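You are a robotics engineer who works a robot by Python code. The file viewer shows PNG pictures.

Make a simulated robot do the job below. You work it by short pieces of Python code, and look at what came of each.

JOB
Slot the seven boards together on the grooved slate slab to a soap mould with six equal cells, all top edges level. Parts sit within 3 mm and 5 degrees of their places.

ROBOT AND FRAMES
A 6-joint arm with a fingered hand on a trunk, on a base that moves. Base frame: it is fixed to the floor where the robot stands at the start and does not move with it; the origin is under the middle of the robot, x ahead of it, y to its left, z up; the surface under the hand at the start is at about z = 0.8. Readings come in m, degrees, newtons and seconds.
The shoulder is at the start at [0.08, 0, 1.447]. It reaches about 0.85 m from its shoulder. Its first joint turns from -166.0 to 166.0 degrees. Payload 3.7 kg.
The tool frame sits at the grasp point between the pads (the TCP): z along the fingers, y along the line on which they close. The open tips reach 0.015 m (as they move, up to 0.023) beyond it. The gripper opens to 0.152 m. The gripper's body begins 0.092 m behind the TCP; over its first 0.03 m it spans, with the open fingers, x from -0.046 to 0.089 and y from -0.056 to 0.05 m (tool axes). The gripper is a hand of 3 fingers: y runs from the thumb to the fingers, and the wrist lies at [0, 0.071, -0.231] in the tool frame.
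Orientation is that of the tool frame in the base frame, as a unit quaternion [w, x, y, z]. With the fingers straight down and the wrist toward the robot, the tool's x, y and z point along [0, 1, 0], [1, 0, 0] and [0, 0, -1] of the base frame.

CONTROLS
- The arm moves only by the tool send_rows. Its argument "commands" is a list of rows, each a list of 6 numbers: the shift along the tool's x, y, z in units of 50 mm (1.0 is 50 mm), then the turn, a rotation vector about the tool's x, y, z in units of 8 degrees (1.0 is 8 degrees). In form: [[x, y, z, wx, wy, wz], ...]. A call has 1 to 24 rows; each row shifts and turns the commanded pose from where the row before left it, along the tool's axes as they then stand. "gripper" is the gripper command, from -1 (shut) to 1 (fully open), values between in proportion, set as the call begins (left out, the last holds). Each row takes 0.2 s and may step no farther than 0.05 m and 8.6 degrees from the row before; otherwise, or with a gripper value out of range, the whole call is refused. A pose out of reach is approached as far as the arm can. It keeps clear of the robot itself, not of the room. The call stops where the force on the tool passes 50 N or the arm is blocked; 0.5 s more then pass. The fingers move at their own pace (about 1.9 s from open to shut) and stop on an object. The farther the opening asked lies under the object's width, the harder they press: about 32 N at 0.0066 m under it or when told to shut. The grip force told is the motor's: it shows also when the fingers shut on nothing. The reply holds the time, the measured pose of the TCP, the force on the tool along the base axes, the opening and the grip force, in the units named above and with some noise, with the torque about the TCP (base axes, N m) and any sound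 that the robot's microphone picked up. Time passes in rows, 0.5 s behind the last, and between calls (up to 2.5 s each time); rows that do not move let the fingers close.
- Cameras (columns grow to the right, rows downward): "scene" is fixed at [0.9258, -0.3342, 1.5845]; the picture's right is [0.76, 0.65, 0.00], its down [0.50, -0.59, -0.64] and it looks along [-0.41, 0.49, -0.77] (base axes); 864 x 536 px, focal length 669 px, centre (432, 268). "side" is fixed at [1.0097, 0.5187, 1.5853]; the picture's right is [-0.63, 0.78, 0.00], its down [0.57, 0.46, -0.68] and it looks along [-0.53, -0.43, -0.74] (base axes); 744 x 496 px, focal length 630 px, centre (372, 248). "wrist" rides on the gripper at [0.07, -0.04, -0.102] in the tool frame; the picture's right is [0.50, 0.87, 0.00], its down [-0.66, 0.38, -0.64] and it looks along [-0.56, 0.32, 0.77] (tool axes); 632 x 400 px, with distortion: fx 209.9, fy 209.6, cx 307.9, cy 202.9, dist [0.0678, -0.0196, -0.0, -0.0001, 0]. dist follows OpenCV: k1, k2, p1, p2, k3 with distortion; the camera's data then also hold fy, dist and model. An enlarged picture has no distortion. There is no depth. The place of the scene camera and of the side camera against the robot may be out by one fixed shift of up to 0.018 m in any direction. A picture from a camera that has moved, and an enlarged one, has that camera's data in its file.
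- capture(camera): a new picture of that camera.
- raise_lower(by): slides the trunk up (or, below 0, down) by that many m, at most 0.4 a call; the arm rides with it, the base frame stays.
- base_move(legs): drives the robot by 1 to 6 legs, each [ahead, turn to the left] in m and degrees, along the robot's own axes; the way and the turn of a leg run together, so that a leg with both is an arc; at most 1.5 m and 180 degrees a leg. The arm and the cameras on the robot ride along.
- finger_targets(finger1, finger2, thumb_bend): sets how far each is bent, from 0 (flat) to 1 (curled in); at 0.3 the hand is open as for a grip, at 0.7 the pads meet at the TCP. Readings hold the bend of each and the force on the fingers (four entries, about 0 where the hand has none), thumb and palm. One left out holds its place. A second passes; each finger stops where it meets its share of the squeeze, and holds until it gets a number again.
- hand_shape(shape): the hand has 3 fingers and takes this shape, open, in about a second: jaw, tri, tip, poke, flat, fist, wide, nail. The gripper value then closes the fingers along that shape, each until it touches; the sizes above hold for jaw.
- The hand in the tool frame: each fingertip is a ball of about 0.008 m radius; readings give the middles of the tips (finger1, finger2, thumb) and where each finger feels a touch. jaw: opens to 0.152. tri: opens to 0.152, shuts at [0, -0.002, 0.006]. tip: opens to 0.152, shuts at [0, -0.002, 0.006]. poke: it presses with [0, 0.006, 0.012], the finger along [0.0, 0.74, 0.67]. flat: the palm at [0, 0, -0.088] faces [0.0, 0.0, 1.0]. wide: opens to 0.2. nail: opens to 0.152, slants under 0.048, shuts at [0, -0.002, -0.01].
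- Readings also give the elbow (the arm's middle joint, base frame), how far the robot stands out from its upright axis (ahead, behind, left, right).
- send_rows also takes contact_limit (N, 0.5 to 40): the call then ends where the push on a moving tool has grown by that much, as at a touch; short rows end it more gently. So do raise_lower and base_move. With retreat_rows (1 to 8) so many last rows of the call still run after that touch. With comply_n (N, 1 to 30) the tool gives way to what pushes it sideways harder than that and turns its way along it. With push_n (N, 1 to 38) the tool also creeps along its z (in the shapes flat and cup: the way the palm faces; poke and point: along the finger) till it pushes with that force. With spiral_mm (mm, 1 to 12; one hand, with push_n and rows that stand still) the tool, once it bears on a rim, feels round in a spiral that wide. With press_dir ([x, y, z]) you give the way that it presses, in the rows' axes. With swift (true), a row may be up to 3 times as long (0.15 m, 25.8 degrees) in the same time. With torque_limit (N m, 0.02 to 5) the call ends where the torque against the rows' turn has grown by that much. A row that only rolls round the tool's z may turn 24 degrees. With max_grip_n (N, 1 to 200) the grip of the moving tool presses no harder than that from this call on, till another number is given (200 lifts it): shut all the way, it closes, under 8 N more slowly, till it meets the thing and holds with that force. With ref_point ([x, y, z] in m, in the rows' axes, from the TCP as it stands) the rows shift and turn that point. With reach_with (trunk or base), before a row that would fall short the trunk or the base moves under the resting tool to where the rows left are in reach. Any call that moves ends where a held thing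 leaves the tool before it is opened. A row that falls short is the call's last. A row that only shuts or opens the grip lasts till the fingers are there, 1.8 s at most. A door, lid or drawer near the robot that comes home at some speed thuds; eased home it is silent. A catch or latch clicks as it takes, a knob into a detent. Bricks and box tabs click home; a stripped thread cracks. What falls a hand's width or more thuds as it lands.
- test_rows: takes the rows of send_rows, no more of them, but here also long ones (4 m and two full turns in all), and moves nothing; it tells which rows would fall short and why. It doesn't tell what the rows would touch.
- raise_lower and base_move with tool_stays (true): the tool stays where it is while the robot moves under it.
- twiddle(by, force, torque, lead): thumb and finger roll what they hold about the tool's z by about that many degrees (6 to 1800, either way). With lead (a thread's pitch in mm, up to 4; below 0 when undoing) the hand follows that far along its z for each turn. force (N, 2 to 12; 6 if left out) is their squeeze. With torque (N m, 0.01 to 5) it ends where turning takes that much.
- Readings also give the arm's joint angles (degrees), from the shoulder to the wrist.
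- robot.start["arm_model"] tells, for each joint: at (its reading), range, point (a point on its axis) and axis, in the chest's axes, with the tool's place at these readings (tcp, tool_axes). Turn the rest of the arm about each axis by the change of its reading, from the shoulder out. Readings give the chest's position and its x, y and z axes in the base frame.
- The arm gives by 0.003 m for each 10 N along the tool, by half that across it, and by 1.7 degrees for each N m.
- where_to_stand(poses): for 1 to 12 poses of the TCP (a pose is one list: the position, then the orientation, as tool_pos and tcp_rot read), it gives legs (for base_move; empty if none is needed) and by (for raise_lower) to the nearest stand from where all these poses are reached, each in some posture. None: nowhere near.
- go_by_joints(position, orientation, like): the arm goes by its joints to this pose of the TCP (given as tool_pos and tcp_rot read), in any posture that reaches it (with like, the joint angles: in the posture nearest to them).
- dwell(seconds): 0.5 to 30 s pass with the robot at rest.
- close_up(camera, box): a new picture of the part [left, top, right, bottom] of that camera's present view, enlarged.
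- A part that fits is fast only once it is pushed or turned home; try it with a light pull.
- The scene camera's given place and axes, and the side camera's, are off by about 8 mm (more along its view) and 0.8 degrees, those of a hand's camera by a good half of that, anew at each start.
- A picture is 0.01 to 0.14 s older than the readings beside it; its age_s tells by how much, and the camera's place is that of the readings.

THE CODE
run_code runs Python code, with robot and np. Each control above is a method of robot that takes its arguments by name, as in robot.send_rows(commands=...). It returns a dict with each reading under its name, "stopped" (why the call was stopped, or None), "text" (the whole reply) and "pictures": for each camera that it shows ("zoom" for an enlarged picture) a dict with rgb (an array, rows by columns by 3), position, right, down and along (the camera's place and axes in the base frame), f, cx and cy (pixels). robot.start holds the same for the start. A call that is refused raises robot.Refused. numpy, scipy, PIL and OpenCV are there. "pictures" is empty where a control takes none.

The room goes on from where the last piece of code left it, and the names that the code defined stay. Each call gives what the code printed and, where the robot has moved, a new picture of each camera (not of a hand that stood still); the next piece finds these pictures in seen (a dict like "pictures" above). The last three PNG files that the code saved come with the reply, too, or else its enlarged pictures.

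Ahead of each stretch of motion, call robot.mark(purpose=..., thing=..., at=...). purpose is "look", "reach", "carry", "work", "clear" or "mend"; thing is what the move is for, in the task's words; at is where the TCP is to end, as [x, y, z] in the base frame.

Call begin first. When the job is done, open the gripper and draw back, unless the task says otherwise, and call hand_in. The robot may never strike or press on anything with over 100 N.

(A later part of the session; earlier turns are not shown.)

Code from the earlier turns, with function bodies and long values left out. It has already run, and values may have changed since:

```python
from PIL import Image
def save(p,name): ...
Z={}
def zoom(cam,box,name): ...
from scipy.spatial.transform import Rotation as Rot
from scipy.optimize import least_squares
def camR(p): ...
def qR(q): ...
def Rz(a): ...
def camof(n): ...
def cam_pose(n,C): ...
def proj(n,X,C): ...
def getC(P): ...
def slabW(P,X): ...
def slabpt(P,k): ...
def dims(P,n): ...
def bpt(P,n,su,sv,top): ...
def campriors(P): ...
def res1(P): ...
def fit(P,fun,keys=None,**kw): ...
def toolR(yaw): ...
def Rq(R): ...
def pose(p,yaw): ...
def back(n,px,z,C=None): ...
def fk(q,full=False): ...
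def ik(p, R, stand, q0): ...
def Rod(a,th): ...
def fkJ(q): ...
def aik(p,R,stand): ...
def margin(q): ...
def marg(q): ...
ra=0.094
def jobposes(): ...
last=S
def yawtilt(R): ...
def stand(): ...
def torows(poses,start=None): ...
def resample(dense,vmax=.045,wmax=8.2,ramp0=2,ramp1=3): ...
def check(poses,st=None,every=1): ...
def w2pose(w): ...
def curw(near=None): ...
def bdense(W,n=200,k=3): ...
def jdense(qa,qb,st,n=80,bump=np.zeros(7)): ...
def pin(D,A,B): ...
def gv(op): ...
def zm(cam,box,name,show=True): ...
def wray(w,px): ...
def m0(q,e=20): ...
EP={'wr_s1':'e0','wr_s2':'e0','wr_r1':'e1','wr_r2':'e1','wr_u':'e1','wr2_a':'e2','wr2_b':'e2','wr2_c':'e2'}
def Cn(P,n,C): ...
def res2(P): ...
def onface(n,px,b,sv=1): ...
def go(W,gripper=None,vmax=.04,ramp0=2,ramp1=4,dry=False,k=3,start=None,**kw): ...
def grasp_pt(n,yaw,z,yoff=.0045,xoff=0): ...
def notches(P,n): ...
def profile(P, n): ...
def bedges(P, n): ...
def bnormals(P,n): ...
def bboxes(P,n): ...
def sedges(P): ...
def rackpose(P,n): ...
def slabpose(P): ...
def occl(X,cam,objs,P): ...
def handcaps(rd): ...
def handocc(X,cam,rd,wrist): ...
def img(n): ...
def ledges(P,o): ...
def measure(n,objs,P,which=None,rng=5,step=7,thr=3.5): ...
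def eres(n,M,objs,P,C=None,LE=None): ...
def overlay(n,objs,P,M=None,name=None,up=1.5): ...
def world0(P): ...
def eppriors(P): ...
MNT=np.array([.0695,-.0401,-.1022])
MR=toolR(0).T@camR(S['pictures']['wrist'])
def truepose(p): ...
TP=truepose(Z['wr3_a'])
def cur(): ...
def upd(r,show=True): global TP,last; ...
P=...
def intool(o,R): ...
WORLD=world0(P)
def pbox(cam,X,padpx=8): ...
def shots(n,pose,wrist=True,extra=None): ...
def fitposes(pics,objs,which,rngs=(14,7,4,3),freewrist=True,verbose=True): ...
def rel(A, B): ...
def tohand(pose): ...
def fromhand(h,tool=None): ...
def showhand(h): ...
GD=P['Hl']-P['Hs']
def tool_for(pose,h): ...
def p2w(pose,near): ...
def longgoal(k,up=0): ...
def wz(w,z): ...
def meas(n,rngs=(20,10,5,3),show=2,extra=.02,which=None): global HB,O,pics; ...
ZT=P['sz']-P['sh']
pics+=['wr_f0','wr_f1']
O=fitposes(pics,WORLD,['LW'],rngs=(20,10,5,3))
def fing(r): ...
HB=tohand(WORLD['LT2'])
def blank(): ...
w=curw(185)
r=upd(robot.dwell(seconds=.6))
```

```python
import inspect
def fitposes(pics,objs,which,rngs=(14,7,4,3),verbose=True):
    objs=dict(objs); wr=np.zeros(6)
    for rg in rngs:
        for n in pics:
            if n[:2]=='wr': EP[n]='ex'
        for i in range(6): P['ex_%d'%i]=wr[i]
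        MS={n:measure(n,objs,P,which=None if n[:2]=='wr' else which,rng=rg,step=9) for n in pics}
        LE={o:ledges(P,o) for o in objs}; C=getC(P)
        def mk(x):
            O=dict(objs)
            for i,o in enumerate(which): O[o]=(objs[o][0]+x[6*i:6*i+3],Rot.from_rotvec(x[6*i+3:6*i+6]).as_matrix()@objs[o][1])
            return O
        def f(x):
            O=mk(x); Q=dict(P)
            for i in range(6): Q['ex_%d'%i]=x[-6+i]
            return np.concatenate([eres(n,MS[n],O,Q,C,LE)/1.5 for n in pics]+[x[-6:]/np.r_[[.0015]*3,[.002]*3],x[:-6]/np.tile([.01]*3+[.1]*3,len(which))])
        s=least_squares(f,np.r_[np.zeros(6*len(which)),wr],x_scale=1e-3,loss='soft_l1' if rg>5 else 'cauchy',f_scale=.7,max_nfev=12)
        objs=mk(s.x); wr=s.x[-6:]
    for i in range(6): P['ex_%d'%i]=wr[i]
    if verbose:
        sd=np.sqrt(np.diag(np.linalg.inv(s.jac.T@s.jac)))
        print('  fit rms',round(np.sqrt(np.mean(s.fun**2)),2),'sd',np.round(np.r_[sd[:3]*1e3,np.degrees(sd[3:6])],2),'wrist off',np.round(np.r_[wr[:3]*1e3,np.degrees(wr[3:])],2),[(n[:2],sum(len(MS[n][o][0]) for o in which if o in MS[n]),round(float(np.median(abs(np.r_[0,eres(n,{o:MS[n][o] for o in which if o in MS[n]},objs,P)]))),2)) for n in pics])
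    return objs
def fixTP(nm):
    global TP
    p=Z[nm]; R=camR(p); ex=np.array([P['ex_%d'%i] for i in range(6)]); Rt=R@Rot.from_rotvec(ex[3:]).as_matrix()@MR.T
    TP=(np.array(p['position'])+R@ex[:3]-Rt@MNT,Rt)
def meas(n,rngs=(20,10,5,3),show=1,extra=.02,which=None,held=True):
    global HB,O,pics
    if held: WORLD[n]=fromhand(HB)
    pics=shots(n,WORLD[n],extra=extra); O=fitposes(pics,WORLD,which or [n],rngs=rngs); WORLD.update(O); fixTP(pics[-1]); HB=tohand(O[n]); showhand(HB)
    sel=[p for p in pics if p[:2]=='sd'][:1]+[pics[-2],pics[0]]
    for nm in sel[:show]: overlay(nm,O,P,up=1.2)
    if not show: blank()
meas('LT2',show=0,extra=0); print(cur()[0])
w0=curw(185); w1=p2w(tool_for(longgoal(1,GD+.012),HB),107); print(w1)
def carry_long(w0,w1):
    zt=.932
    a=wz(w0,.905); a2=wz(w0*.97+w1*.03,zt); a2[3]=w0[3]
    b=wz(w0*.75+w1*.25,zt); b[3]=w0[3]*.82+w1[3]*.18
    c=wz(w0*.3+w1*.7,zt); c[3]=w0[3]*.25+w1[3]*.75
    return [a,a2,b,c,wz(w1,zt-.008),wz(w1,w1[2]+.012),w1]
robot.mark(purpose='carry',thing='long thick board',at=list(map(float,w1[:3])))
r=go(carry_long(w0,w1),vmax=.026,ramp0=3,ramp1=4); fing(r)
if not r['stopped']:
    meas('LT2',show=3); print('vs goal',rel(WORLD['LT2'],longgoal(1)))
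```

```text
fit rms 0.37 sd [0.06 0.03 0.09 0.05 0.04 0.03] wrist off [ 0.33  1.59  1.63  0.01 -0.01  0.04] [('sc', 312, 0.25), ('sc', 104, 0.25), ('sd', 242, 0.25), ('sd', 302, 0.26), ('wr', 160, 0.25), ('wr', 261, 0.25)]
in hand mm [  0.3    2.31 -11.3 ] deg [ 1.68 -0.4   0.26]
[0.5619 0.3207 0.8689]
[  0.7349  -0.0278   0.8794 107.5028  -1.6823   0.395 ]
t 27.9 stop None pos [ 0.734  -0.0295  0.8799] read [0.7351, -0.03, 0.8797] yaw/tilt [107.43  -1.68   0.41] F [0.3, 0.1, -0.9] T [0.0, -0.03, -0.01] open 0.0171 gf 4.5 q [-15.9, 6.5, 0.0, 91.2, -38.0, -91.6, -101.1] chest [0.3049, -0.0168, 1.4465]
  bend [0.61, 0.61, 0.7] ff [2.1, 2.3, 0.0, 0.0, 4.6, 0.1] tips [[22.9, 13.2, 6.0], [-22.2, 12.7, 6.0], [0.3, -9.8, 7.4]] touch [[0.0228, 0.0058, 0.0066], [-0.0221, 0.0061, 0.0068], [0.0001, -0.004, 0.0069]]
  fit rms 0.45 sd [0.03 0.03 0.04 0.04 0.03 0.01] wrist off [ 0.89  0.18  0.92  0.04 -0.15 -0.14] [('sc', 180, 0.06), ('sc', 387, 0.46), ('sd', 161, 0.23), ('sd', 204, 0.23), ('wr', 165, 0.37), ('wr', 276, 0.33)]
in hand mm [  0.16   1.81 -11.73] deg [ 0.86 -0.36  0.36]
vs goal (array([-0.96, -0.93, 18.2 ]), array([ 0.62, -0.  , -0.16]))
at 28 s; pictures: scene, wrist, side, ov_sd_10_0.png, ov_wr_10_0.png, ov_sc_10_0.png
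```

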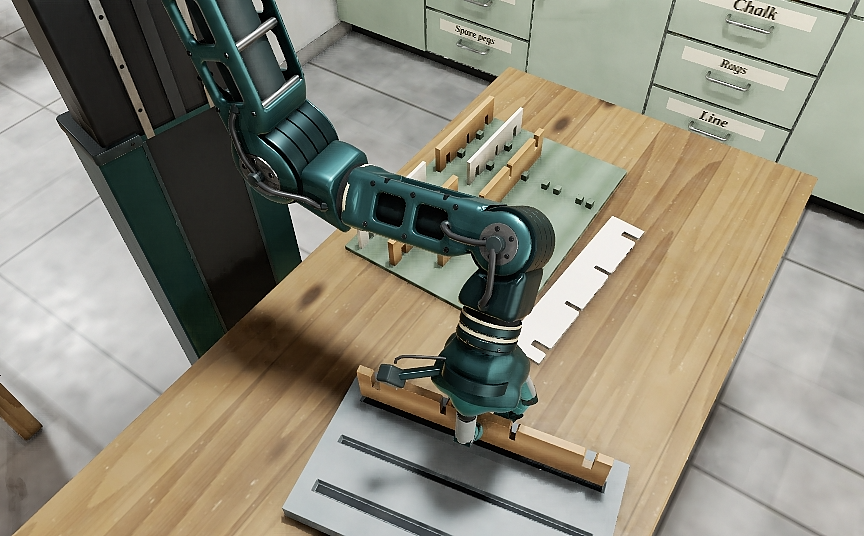

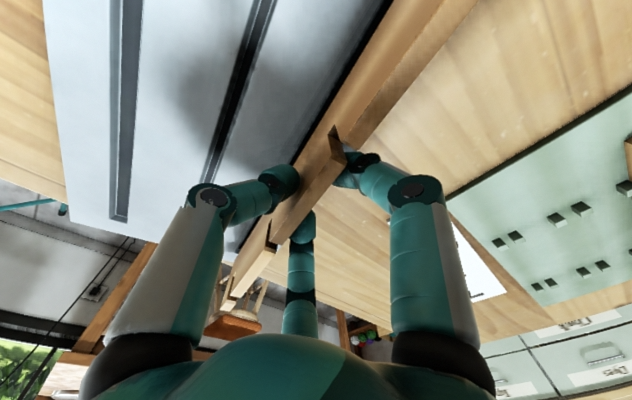

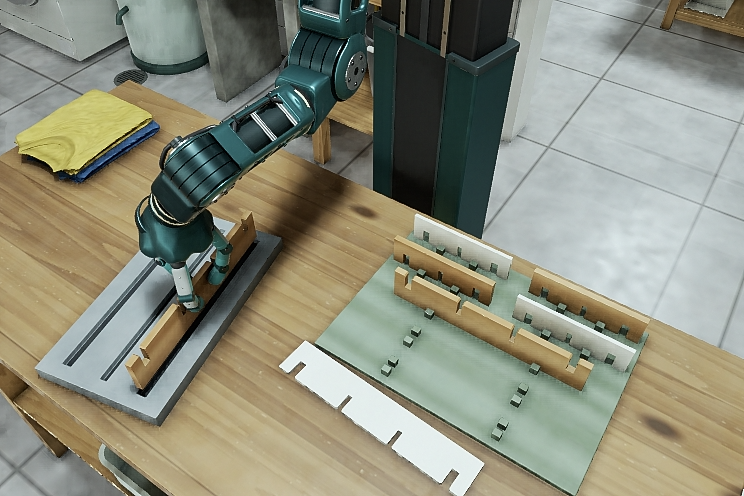

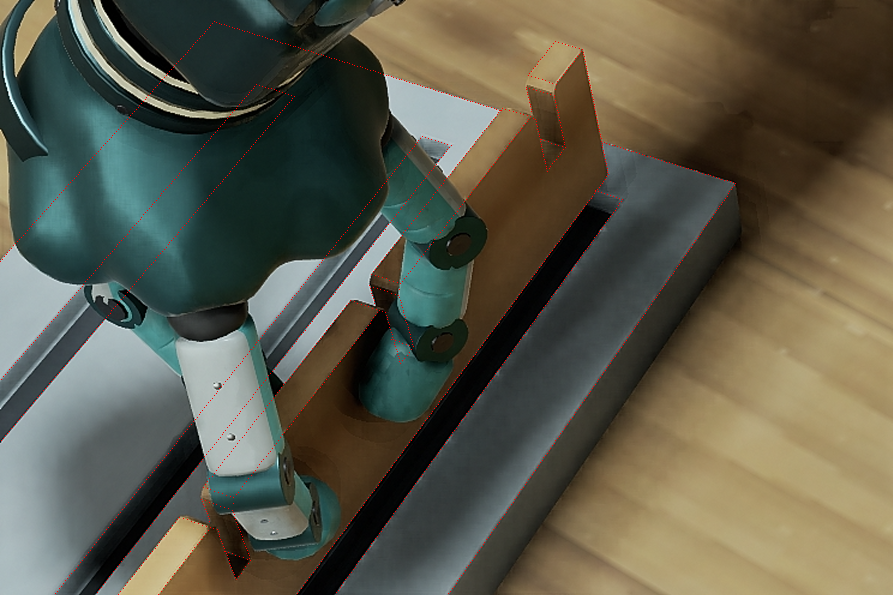

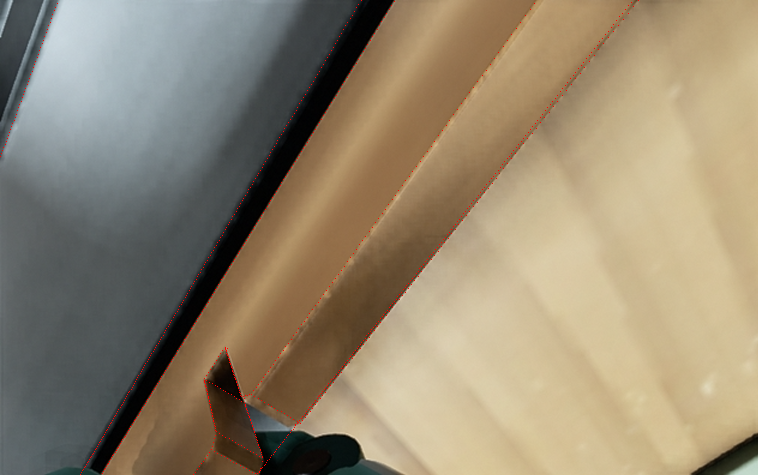

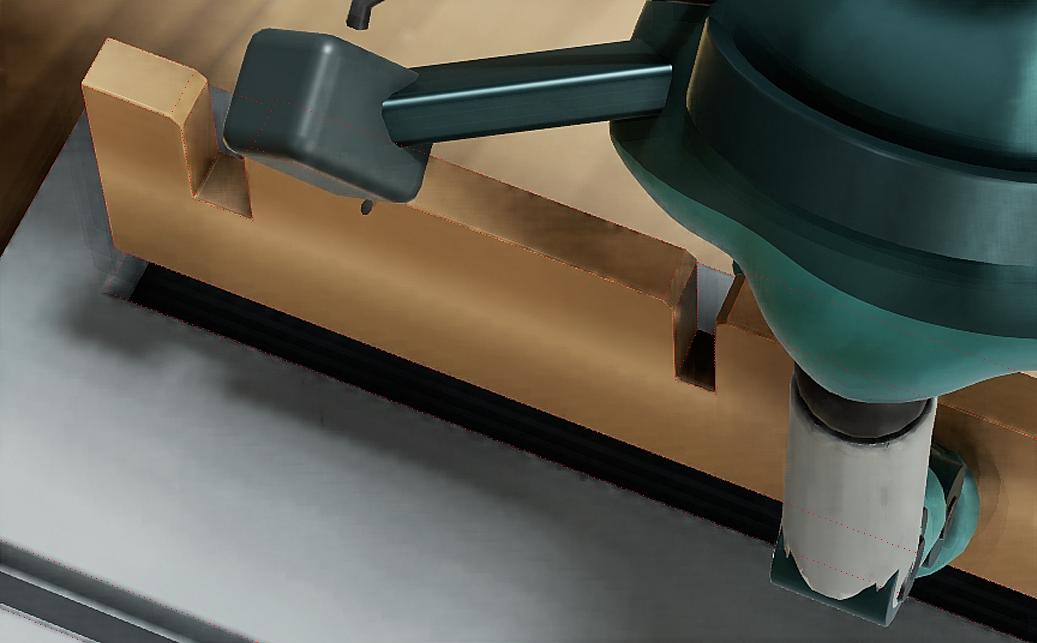

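```python
def lower(goalf,ups,limit=3,**kw):
    poses=[tool_for(goalf(u),HB) for u in ups]
    return upd(robot.send_rows(commands=torows(poses),contact_limit=limit,**kw))
robot.mark(purpose='carry',thing='long thick board',at=list(map(float,tool_for(longgoal(1),HB)[0])))
r=lower(lambda u:longgoal(1,u),[.014,.010,.007,.0045,.0025,.001,0,-.001]); fing(r)
meas('LT2',show=2); print('vs goal',rel(WORLD['LT2'],longgoal(1)))
```

```text
t 30.0 stop stopped in row 8: the force on the tool changed by as much as was asked; the commanded pose now lies on the row's line, as far along as the tool got pos [ 0.7347 -0.0278  0.8616] read [0.7344, -0.0276, 0.861] yaw/tilt [107.51  -1.21   0.22] F [0.2, -1.1, 1.0] T [0.01, -0.05, 0.02] open 0.0172 gf 4.9 q [-16.6, 6.6, 0.0, 87.0, -38.5, -88.6, -98.0] chest [0.3045, -0.0169, 1.4465]
  bend [0.61, 0.61, 0.7] ff [2.2, 2.8, 0.1, 0.0, 5.4, 0.0] tips [[22.9, 13.2, 6.0], [-22.2, 12.7, 6.0], [0.3, -9.8, 7.4]] touch [[0.0231, 0.0056, 0.0061], [-0.0226, 0.0068, 0.0057], [0.0002, -0.0038, 0.0064]]
  fit rms 0.41 sd [0.03 0.03 0.06 0.11 0.05 0.02] wrist off [ 1.46 -0.47  2.04 -0.42 -0.14  0.12] [('sc', 106, 0.26), ('sc', 304, 0.52), ('sd', 115, 0.23), ('sd', 151, 0.24), ('wr', 125, 0.31), ('wr', 234, 0.28)]
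in hand mm [  0.68   1.74 -13.33] deg [2.69 0.15 0.05]
vs goal (array([0.18, 1.43, 0.87]), array([-1.29, -0.01,  0.03]))
at 30 s; pictures: scene, wrist, side, ov_sd_11_0.png, ov_wr_11_0.png
```

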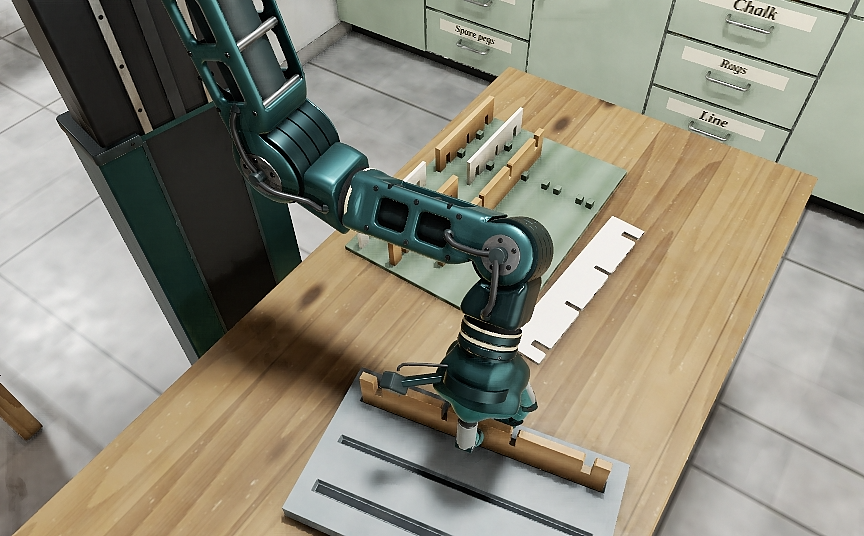

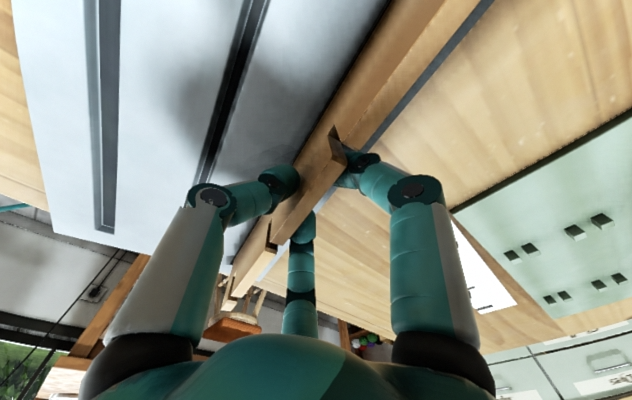

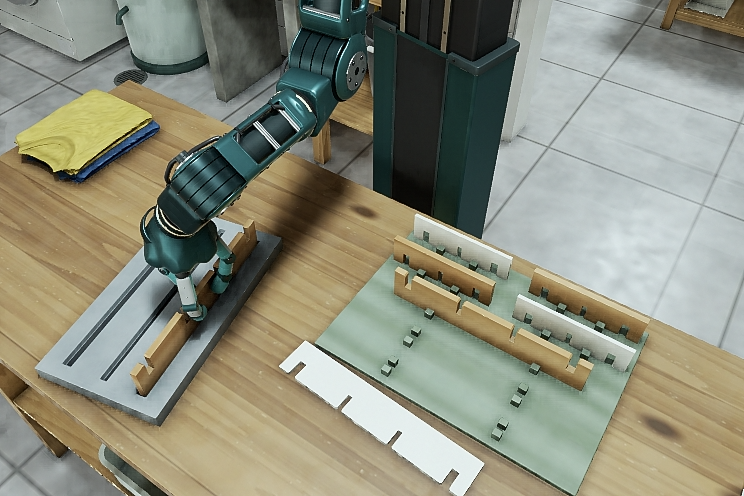

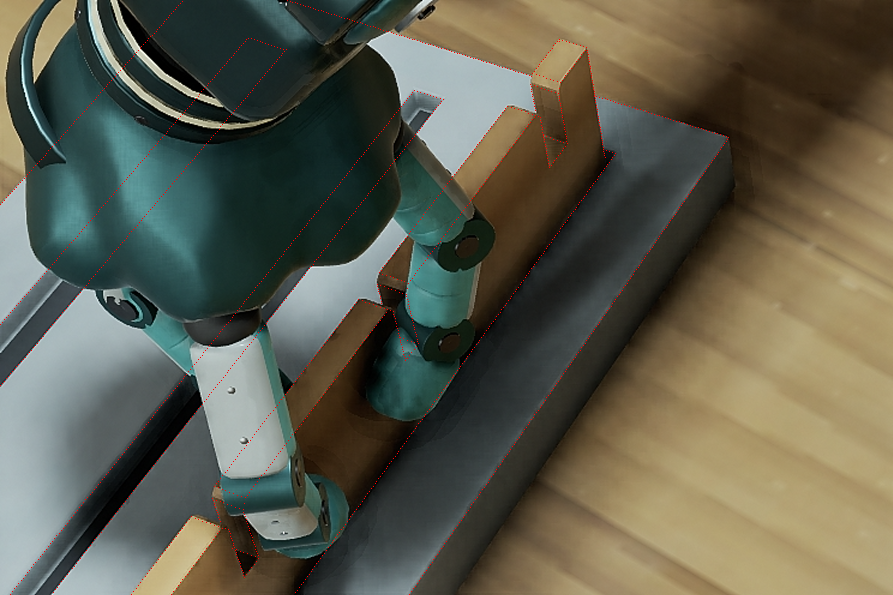

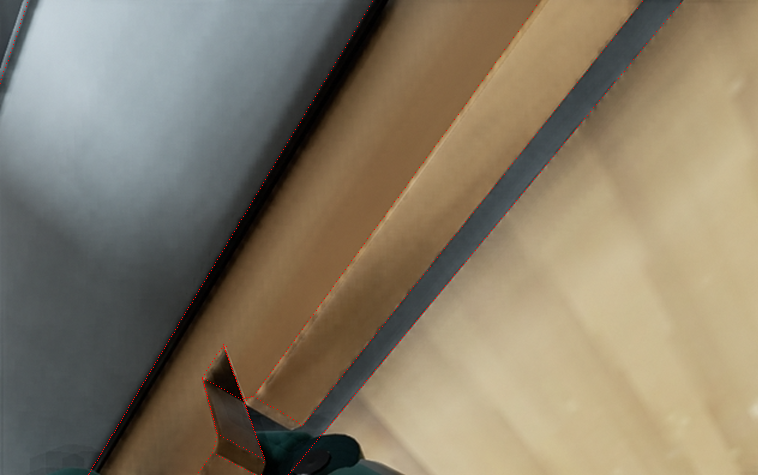

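```python
robot.mark(purpose='clear',thing='long thick board',at=list(map(float,cur()[0])))
r=upd(robot.finger_targets(finger1=.56,finger2=.56,thumb_bend=.56)); fing(r)
meas('LT2',show=1,held=False); print('vs goal',rel(WORLD['LT2'],longgoal(1)))
```

```text
t 31.2 stop None pos [ 0.7347 -0.0278  0.8615] read [0.7343, -0.0276, 0.8609] yaw/tilt [107.5   -1.23   0.22] F [-0.1, 0.1, 0.3] T [-0.06, -0.01, -0.01] open 0.0284 gf 0.0 q [-16.5, 6.6, 0.0, 87.0, -38.5, -88.6, -98.0] chest [0.3046, -0.0167, 1.4465]
  bend [0.57, 0.57, 0.67] ff [0.0, 0.0, 0.0, 0.0, 0.1, 0.1] tips [[28.1, 16.2, 7.3], [-28.1, 16.0, 7.2], [-0.3, -17.0, 6.2]] touch None
  fit rms 0.42 sd [0.03 0.03 0.06 0.11 0.05 0.02] wrist off [ 1.37 -0.55  2.07 -0.43 -0.07  0.15] [('sc', 116, 0.24), ('sc', 304, 0.54), ('sd', 123, 0.17), ('sd', 147, 0.22), ('wr', 133, 0.33), ('wr', 242, 0.27)]
in hand mm [  0.6    0.56 -13.45] deg [1.53 0.11 0.06]
vs goal (array([0.21, 0.28, 0.8 ]), array([-0.05, -0.01,  0.03]))
at 31 s; pictures: scene, wrist, side, ov_sd_12_0.png
```

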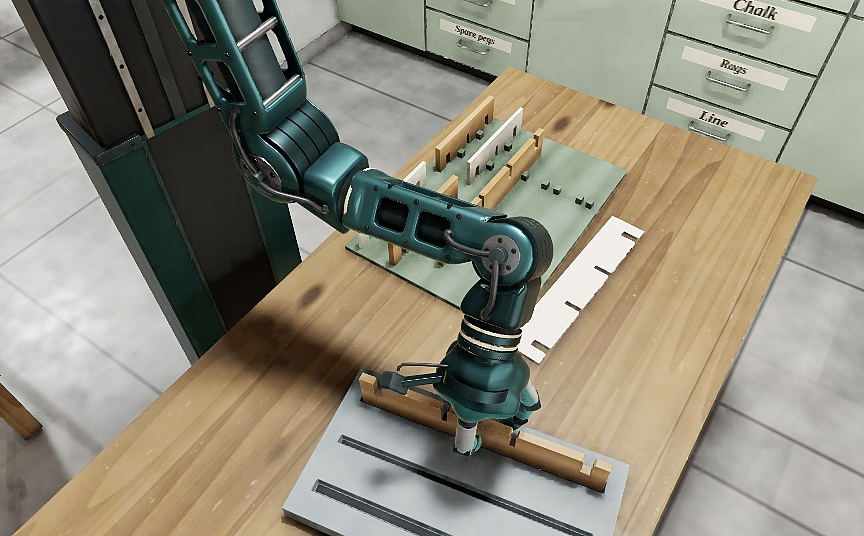

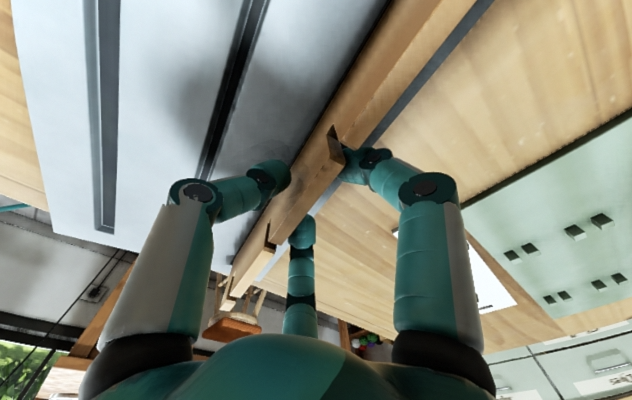

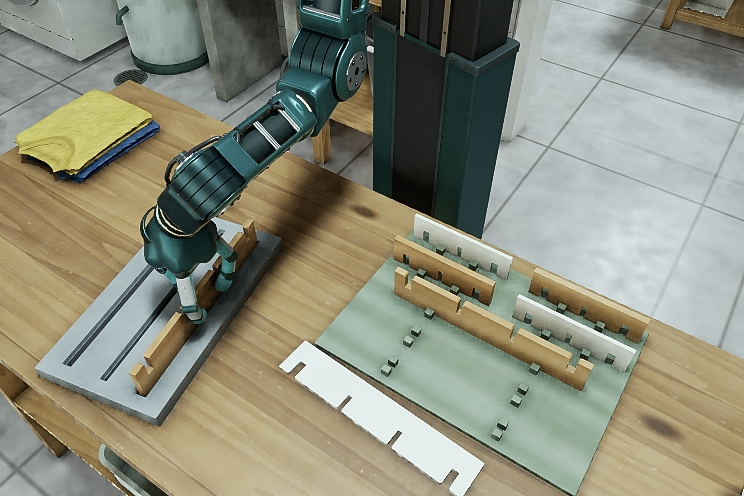

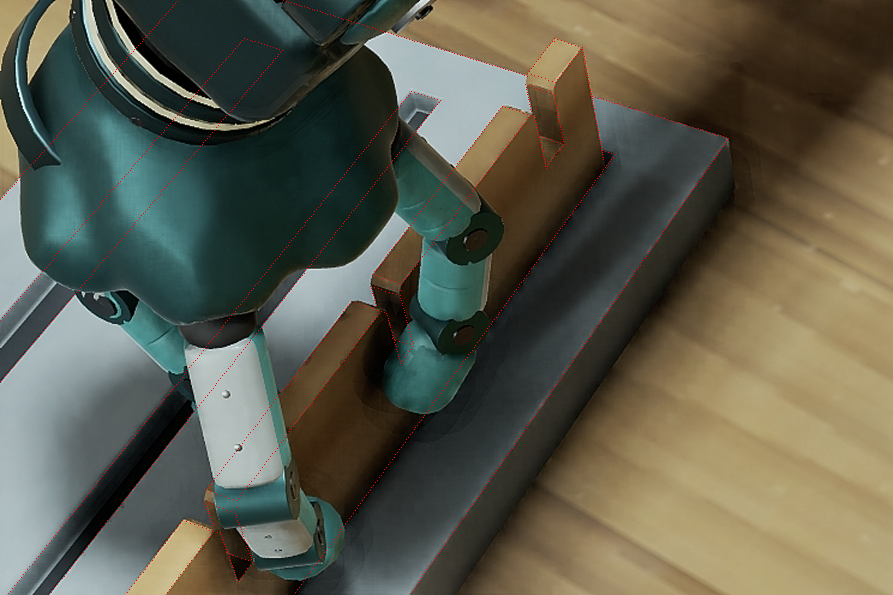

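```python
st=stand(); print(st)
def pitched(yaw,pitch):  # tool y horizontal at yaw when upright; pitch swings the fingers' direction toward that yaw
    return toolR(np.radians(yaw))@Rot.from_rotvec([-np.radians(pitch),0,0]).as_matrix()
print(pitched(5,90))
for yc in(-.28,-.34,-.40):
    xe=.3554-.0905*(yc+.009)
    for cz in(1.447,1.38,1.32,1.26,1.2):
        out=[]
        for pt in(90,75,60,45,30,15,0):
            a=np.radians(90-pt); tip=np.array([xe+.033-.043*np.cos(a),yc,.803+.043*np.sin(a)]); R=pitched(5.3,pt)
            q=aik(tip-.0065*R[:,2],R,(st[0],st[1],st[2],cz)); out.append('%d:%3d'%(pt,m0(q)))
        q=aik([xe+.002,yc,.814],toolR(ra),(st[0],st[1],st[2],cz)); q2=aik([xe+.02,yc,.90],toolR(ra),(st[0],st[1],st[2],cz))
        print(yc,cz,*out,'| set down',round(m0(q)),round(m0(q2)))
for cz in(1.447,1.38,1.32):
    print(cz,'flat pick',np.round(aik([.715,.27,.814],toolR(np.radians(181.7)),(st[0],st[1],st[2],cz))))
zm('scene',[0,330,260,536],'sc_edge'); zm('side',[110,60,400,250],'sd_edge')
```

```text
(0.3046, -0.0167, np.float64(-0.10851480904402051), 1.4465)
[[-0.0872  0.      0.9962]
 [ 0.9962  0.      0.0872]
 [ 0.      1.     -0.    ]]
-0.28 1.447 90:-99 75:-99 60: 28 45: 26 30: 25 15: 20 0: 12 | set down 23 6
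-0.28 1.38 90:-99 75: 17 60: 13 45: 12 30: 10 15:  7 0:  0 | set down 11 -5
-0.28 1.32 90:  9 75:  3 60:  0 45:  0 30: -2 15: -5 0: -8 | set down 2 -14
-0.28 1.26 90: -4 75: -8 60:-11 45:-14 30:-16 15:-17 0:-17 | set down -8 -22
-0.28 1.2 90:-15 75:-19 60:-23 45:-27 30:-30 15:-29 0:-24 | set down -17 -26
-0.34 1.447 90:-99 75:-99 60: 29 45: 29 30: 25 15: 21 0: 14 | set down 25 8
-0.34 1.38 90:-99 75: 20 60: 17 45: 14 30: 11 15:  8 0:  3 | set down 13 -2
-0.34 1.32 90:-99 75:  9 60:  4 45:  1 30: -1 15: -3 0: -5 | set down 4 -11
-0.34 1.26 90:  3 75: -2 60: -6 45:-10 30:-13 15:-14 0:-13 | set down -5 -18
-0.34 1.2 90: -7 75:-12 60:-18 45:-23 30:-26 15:-25 0:-20 | set down -14 -23
-0.4 1.447 90:-99 75:-99 60:-99 45: 34 30: 29 15: 24 0: 19 | set down 29 12
-0.4 1.38 90:-99 75:-99 60: 24 45: 18 30: 14 15: 11 0:  7 | set down 17 2
-0.4 1.32 90:-99 75: 19 60: 10 45:  5 30:  2 15:  0 0: -1 | set down 7 -7
-0.4 1.26 90:  6 75:  4 60: -1 45: -5 30: -9 15:-10 0: -9 | set down -2 -14
-0.4 1.2 90:  0 75: -5 60:-11 45:-17 30:-20 15:-19 0:-16 | set down -10 -20
1.447 flat pick [ -55.   19.    0.   58.  -36.  -53. -118.]
1.38 flat pick [ -55.   16.    0.   78.  -31.  -67. -128.]
1.32 flat pick [ -55.   17.    0.   90.  -29.  -78. -135.]
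at 31 s; pictures: sc_edge.png, sd_edge.png
```

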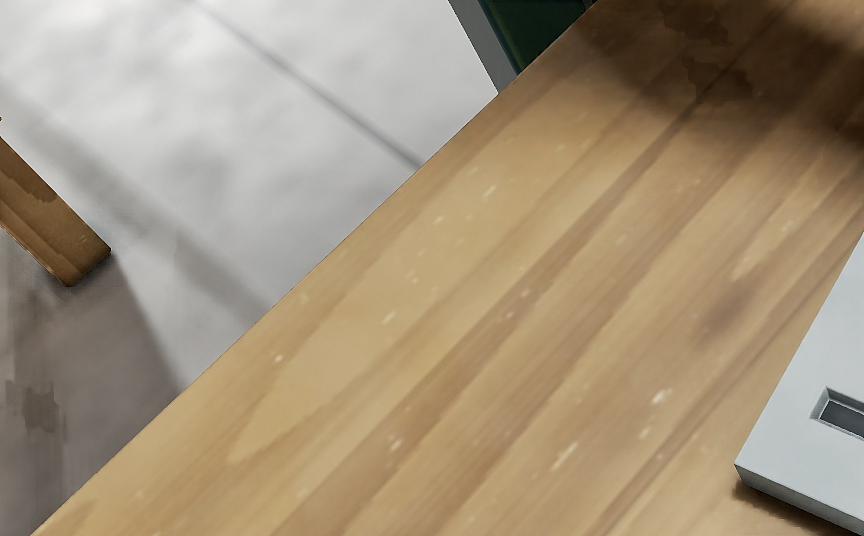

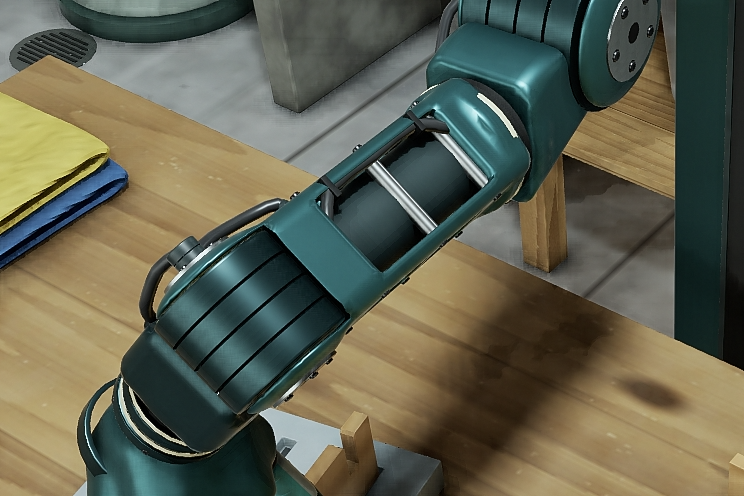

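```python
w=curw(107)
robot.mark(purpose='clear',thing='long thick board',at=[float(w[0]),float(w[1]),.90])
r=go([wz(w,.90)],vmax=.02,ramp0=1,ramp1=0); fing(r)
o,Rb=WORLD['LW']; ez=Rb[:,2].copy(); ez[2]=0; ez/=np.linalg.norm(ez); yawF=180+np.degrees(np.arctan2(ez[1],ez[0]))
g=o+ez*(-P['Hl']+.015+.026); g[2]=.826; print(g,yawF)
robot.mark(purpose='mend',thing='fallen long thin board',at=list(map(float,g)))
r=go([[w[0],w[1]+.01,.915,110],[.735,.10,.915,140],[g[0]+.01,g[1]-.03,.885,176],[g[0],g[1],.85,yawF],[*g,yawF]],vmax=.04,gripper=gv(.088)); fing(r)
meas('LW',show=0,held=False,extra=0)
```

```text
t 32.3 stop None pos [ 0.7354 -0.0305  0.8999] read [0.737, -0.0297, 0.9004] yaw/tilt [107.48  -1.25   0.17] F [-0.7, 0.2, -0.5] T [-0.03, 0.02, -0.02] open 0.0349 gf 0.1 q [-16.1, 6.7, 0.0, 95.4, -38.6, -94.9, -103.6] chest [0.3046, -0.0168, 1.4465]
  bend [0.56, 0.56, 0.61] ff [0.0, 0.0, 0.1, 0.0, 0.1, 0.0] tips [[30.6, 16.7, 7.6], [-29.9, 16.6, 7.4], [0.1, -23.1, 5.0]] touch None
[0.707  0.2698 0.826 ] 181.67809377734693
t 35.3 stop None pos [0.7065 0.2748 0.8276] read [0.7067, 0.2742, 0.8272] yaw/tilt [-178.13   -0.4     0.44] F [-0.4, -0.1, -1.0] T [0.02, 0.0, -0.01] open 0.0874 gf 0.0 q [-56.0, 18.0, 0.0, 63.3, -34.4, -57.6, -119.5] chest [0.3046, -0.0164, 1.4465]
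  bend [0.47, 0.47, 0.47] ff [0.0, 0.1, 0.0, 0.1, 0.1, 0.1] tips [[44.9, 25.9, 7.3], [-45.2, 26.1, 6.7], [0.6, -52.7, 5.9]] touch None
  fit rms 0.48 sd [0.06 0.06 0.15 0.09 0.15 0.04] wrist off [ 0.34  1.27  0.68 -0.01 -0.02  0.03] [('sc', 298, 0.26), ('sc', 60, 0.48), ('sd', 88, 0.24), ('sd', 241, 0.31), ('wr', 124, 0.2), ('wr', 185, 0.31)]
in hand mm [  5.87 -15.68  25.09] deg [-90.67  -0.51  -0.26]
at 35 s; pictures: scene, wrist, side, none.png
```

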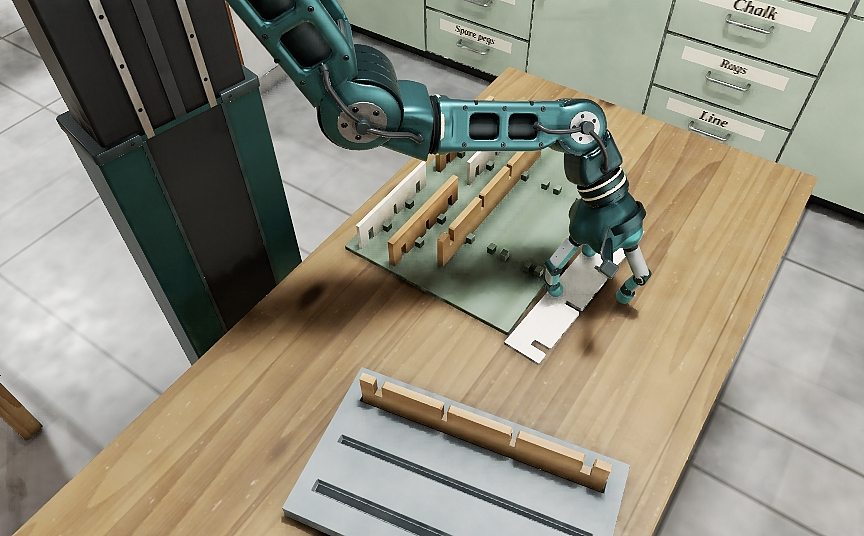

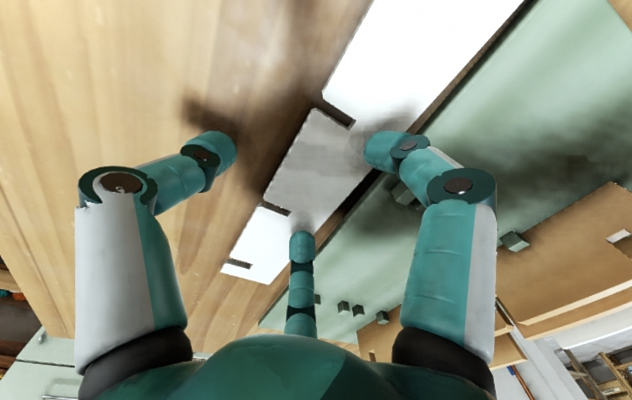

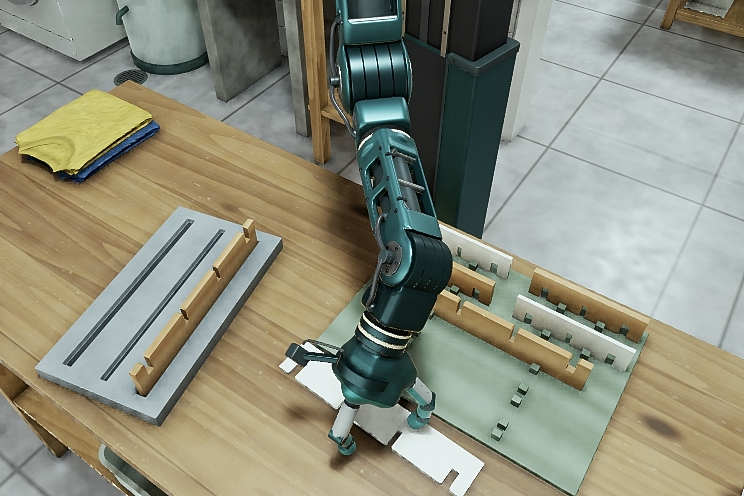

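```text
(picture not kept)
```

```python
def upd(r,show=True):
    global last,TP
    w=r['pictures'].get('wrist') or robot.capture(camera='wrist')['pictures']['wrist']
    pc,Rc=truepose(w); Rr=qR(r['tcp_rot'])
    TP=((pc+np.array(r['tool_pos']))/2,Rc@Rot.from_rotvec(.4*Rot.from_matrix(Rc.T@Rr).as_rotvec()).as_matrix())
    last=dict(r); last['tool_pos']=TP[0]; last['tcp_rot']=Rq(TP[1])
    if show: print('t',r['time'],'stop',r['stopped'],'pos',np.round(TP[0],4),'yaw/tilt',np.round(yawtilt(TP[1]),2),'F',r.get('mean force',r['wrist_force']),'open',r['opening'],'gf',r['gripper_force'],'q',r['joint angles'],'chest',r['chest position'][2])
    return r
def fixTP(nm):
    global TP
    p=Z[nm]; R=camR(p); ex=np.array([P['ex_%d'%i] for i in range(6)]); Rt=R@Rot.from_rotvec(ex[3:]).as_matrix()@MR.T
    pv=np.array(p['position'])+R@ex[:3]-Rt@MNT; TP=(.4*qR(last['tcp_rot'])@np.zeros(3)+.35*np.array(last['tool_pos'])+.65*pv,TP[1])
Rf=toolR(np.radians(yawF))
def line(pts,R=None,**kw):
    poses=[(np.array(p,float),Rf if R is None else R) for p in pts]; return upd(robot.send_rows(commands=torows(poses),**kw))
g2=np.array([g[0],g[1]+.001,0])
robot.mark(purpose='mend',thing='fallen long thin board',at=[float(g[0]+.025),float(g[1]),.819])
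r=line([g2+[0,.002,.825],g2+[0,0,.822],g2+[0,0,.8205],g2+[0,0,.8195],g2+[0,0,.8185],g2+[0,0,.8175],g2+[0,0,.8165]],contact_limit=3); fing(r)
```

```text
t 36.6 stop stopped in row 4: the force on the tool changed by as much as was asked; the commanded pose now lies on the row's line, as far along as the tool got pos [0.7076 0.269  0.8221] yaw/tilt [-178.19    0.2    -0.09] F [-0.3, -0.3, 0.4] open 0.0878 gf 0.1 q [-55.3, 17.0, 0.0, 63.4, -34.9, -56.0, -119.0] chest 1.4464
  bend [0.47, 0.47, 0.47] ff [0.1, 0.0, 0.1, 0.0, 0.1, 0.0] tips [[44.9, 25.9, 7.3], [-45.2, 26.1, 6.7], [0.6, -52.7, 5.9]] touch None
at 37 s; pictures: scene, wrist, side
```

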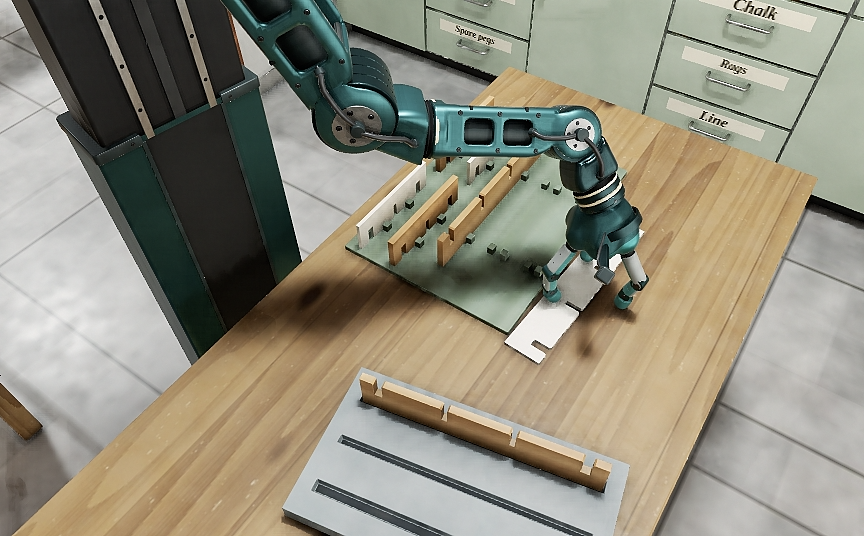

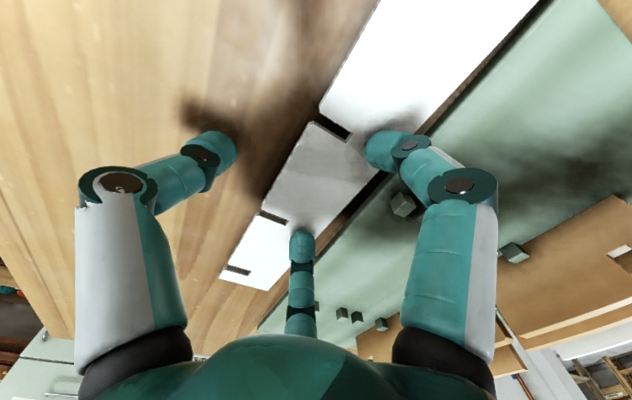

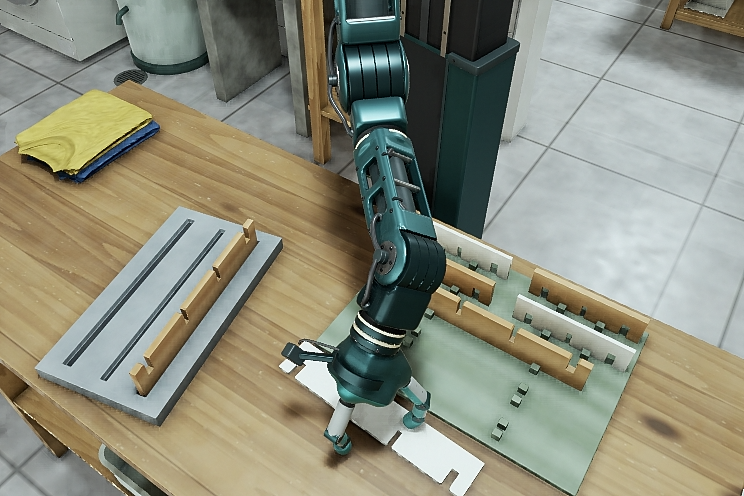

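```python
rows=[[0]*6]*3+[[0,-d/50,0,0,0,0] for d in(2,4,5,5,5,3,2)]
r=upd(robot.send_rows(commands=rows,push_n=4)); fing(r)
o,Rb=WORLD['LW']; WORLD['LW']=(o+ez*.024,Rb); meas('LW',show=1,held=False,extra=0,rngs=(30,14,7,4,3)); print(WORLD['LW'])
```

```text
t 39.1 stop None pos [0.7336 0.2696 0.8218] yaw/tilt [-178.22    0.14   -0.08] F [-1.4, 0.2, 4.8] open 0.088 gf 0.1 q [-52.6, 21.3, 0.0, 56.4, -34.8, -52.3, -119.9] chest 1.4478
  bend [0.47, 0.47, 0.47] ff [3.6, 1.3, 0.0, 0.1, 0.1, 0.0] tips [[44.4, 25.6, 6.3], [-45.9, 26.1, 5.9], [0.6, -52.7, 5.9]] touch [[0.0475, 0.0267, 0.016], [-0.0463, 0.0282, 0.0157], None]
  fit rms 0.7 sd [0.27 0.11 0.32 0.18 0.6  0.13] wrist off [5.32 3.31 1.75 0.03 0.   0.01] [('sc', 108, 0.58), ('sc', 0, 0.0), ('sd', 12, 0.31), ('sd', 45, 0.72), ('wr', 13, 0.5), ('wr', 88, 0.57)]
in hand mm [  0.61 -12.43  16.9 ] deg [-86.25  -1.59   1.51]
(array([0.7421, 0.2695, 0.8059]), array([[ 0.0036, -0.0674,  0.9977],
       [ 1.    , -0.0033, -0.0038],
       [ 0.0035,  0.9977,  0.0674]]))
at 39 s; pictures: scene, wrist, side, ov_sd_14_0.png
```

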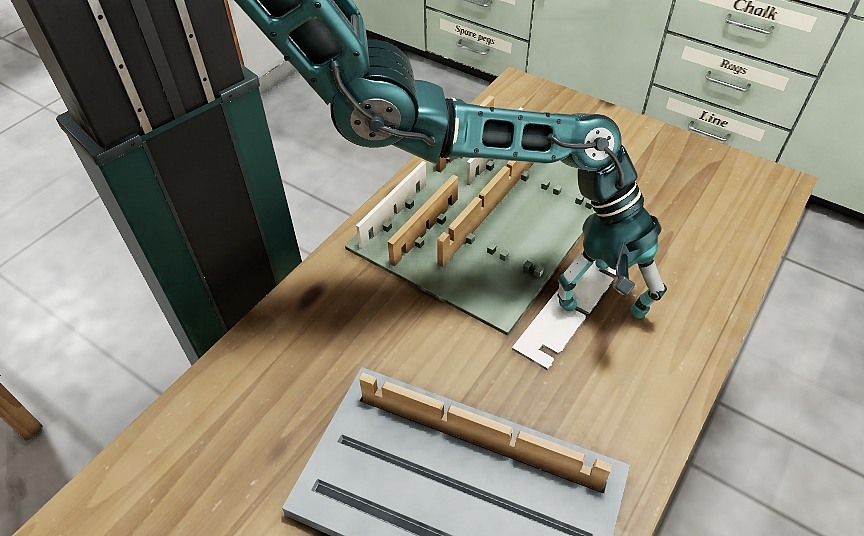

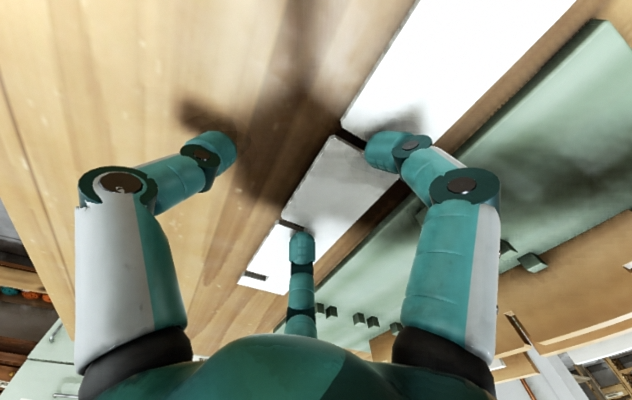

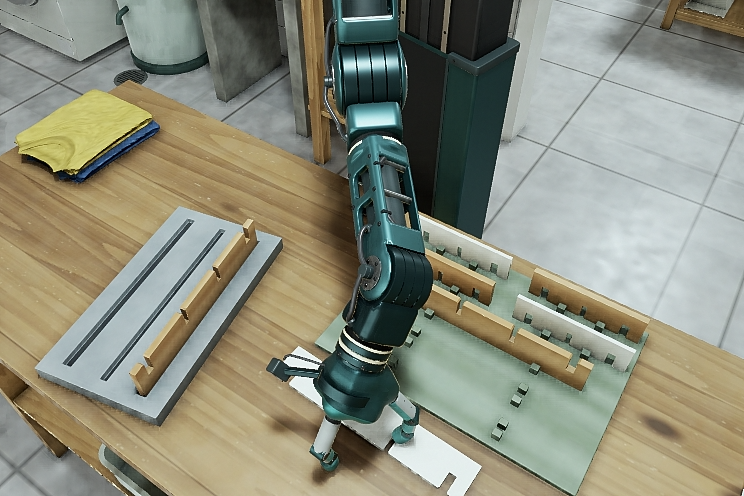

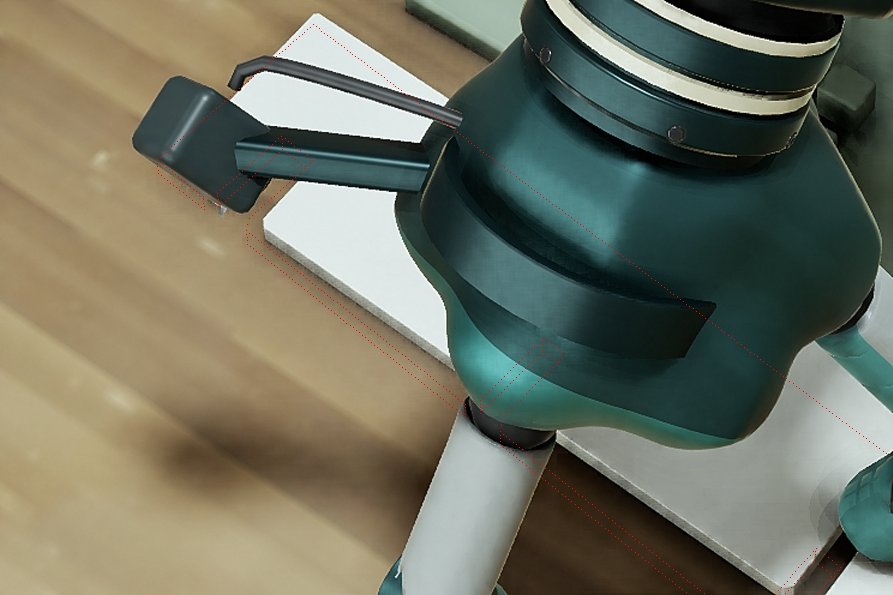

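```python
def flatpose(c0,c1):  # bottom-edge corners (-u,+u), lying face up as it fell
    ex=c1-c0; ex[2]=0; ex/=np.linalg.norm(ex); ez=np.array([ex[1],-ex[0],0]); o=(c0+c1)/2+ez*P['Hl']; o[2]=ZT+.0029; return o,np.c_[ex,np.cross(ez,ex),ez]
Z['sd_0b']=seen['side']
WORLD['LW']=flatpose(back('sd_0b',(297,346),ZT+.0058),back('sd_0b',(482,466),ZT+.0058))
meas('LW',show=2,held=False,extra=0,rngs=(14,7,4,3)); print(WORLD['LW'])
```

```text
fit rms 0.45 sd [0.06 0.06 0.17 0.08 0.17 0.04] wrist off [ 0.27  1.2   1.26 -0.02 -0.   -0.04] [('sc', 266, 0.26), ('sc', 25, 0.26), ('sd', 30, 0.24), ('sd', 218, 0.28), ('wr', 90, 0.24), ('wr', 208, 0.25)]
in hand mm [-0.75  2.45 19.24] deg [-91.09   0.99  -1.08]
(array([0.7306, 0.2711, 0.8029]), array([[-0.054 ,  0.0168,  0.9984],
       [ 0.9985, -0.0017,  0.054 ],
       [ 0.0026,  0.9999, -0.0167]]))
at 39 s; pictures: ov_sd_15_0.png, ov_wr_15_0.png
```

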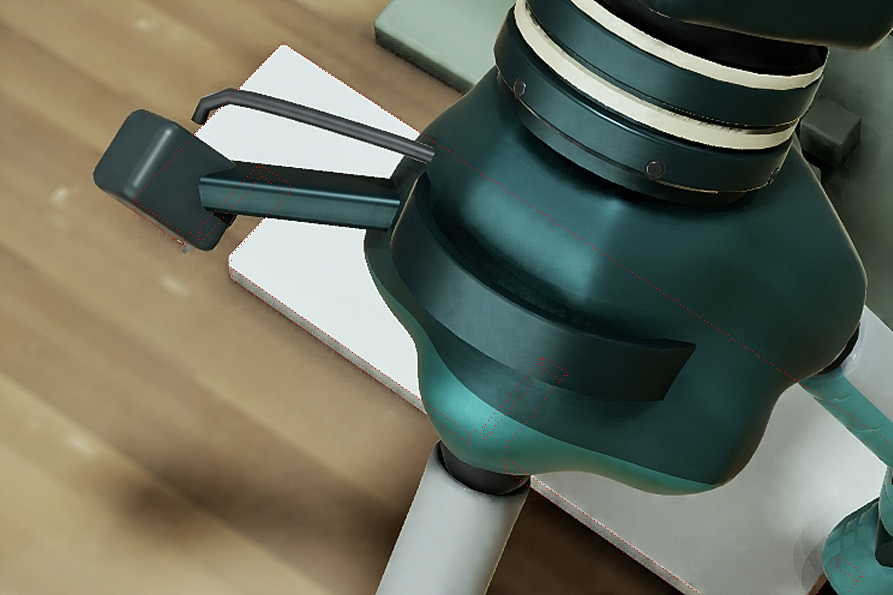

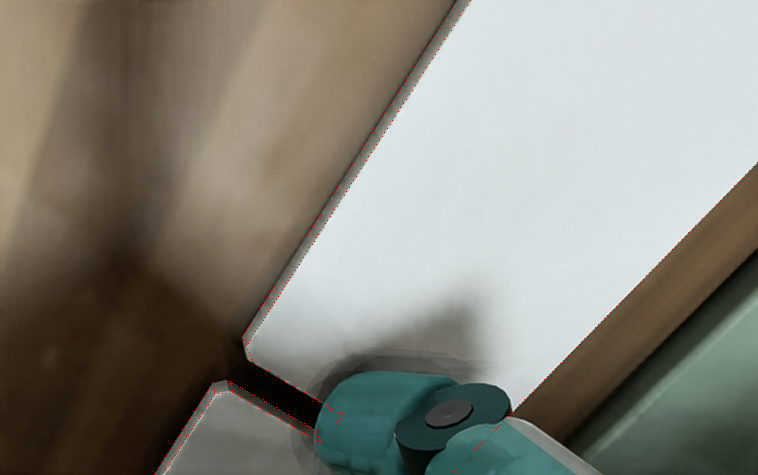

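```python
rows=[[0]*6]*2+[[0,-d/50,0,0,0,0] for d in(1,2,3,3,3,2,1)]
robot.mark(purpose='mend',thing='fallen long thin board',at=[.749,.27,.821])
r=upd(robot.send_rows(commands=rows,push_n=6)); fing(r)
o,Rb=WORLD['LW']; WORLD['LW']=(o+ez*.013,Rb); meas('LW',show=2,held=False,extra=0,rngs=(20,12,7,4,3)); print(WORLD['LW'])
```

```text
t 41.3 stop None pos [0.7483 0.2707 0.821 ] yaw/tilt [-178.22    0.04    0.14] F [-1.1, -0.5, 4.0] open 0.0875 gf 0.0 q [-51.2, 23.9, 0.0, 52.1, -35.0, -50.3, -120.1] chest 1.4478
  bend [0.47, 0.47, 0.47] ff [3.4, 1.3, 0.0, 0.0, 0.0, 0.0] tips [[44.4, 25.6, 6.3], [-45.9, 26.1, 5.9], [0.6, -52.7, 5.9]] touch [[0.0466, 0.0265, 0.0161], [-0.0478, 0.0256, 0.0159], None]
  fit rms 0.96 sd [0.09 0.09 0.29 0.15 0.43 0.05] wrist off [-0.48  0.2  -0.31 -0.03  0.02  1.19] [('sc', 271, 0.97), ('sc', 57, 1.0), ('sd', 26, 1.08), ('sd', 124, 0.6), ('wr', 45, 0.75), ('wr', 182, 0.83)]
in hand mm [-1.08 12.31 20.57] deg [-93.6    1.05  -1.01]
(array([0.7359, 0.2713, 0.8009]), array([[-0.0538,  0.0621,  0.9966],
       [ 0.9985,  0.0054,  0.0536],
       [-0.0021,  0.9981, -0.0623]]))
at 41 s; pictures: scene, wrist, side, ov_sd_16_0.png, ov_wr_16_0.png
```

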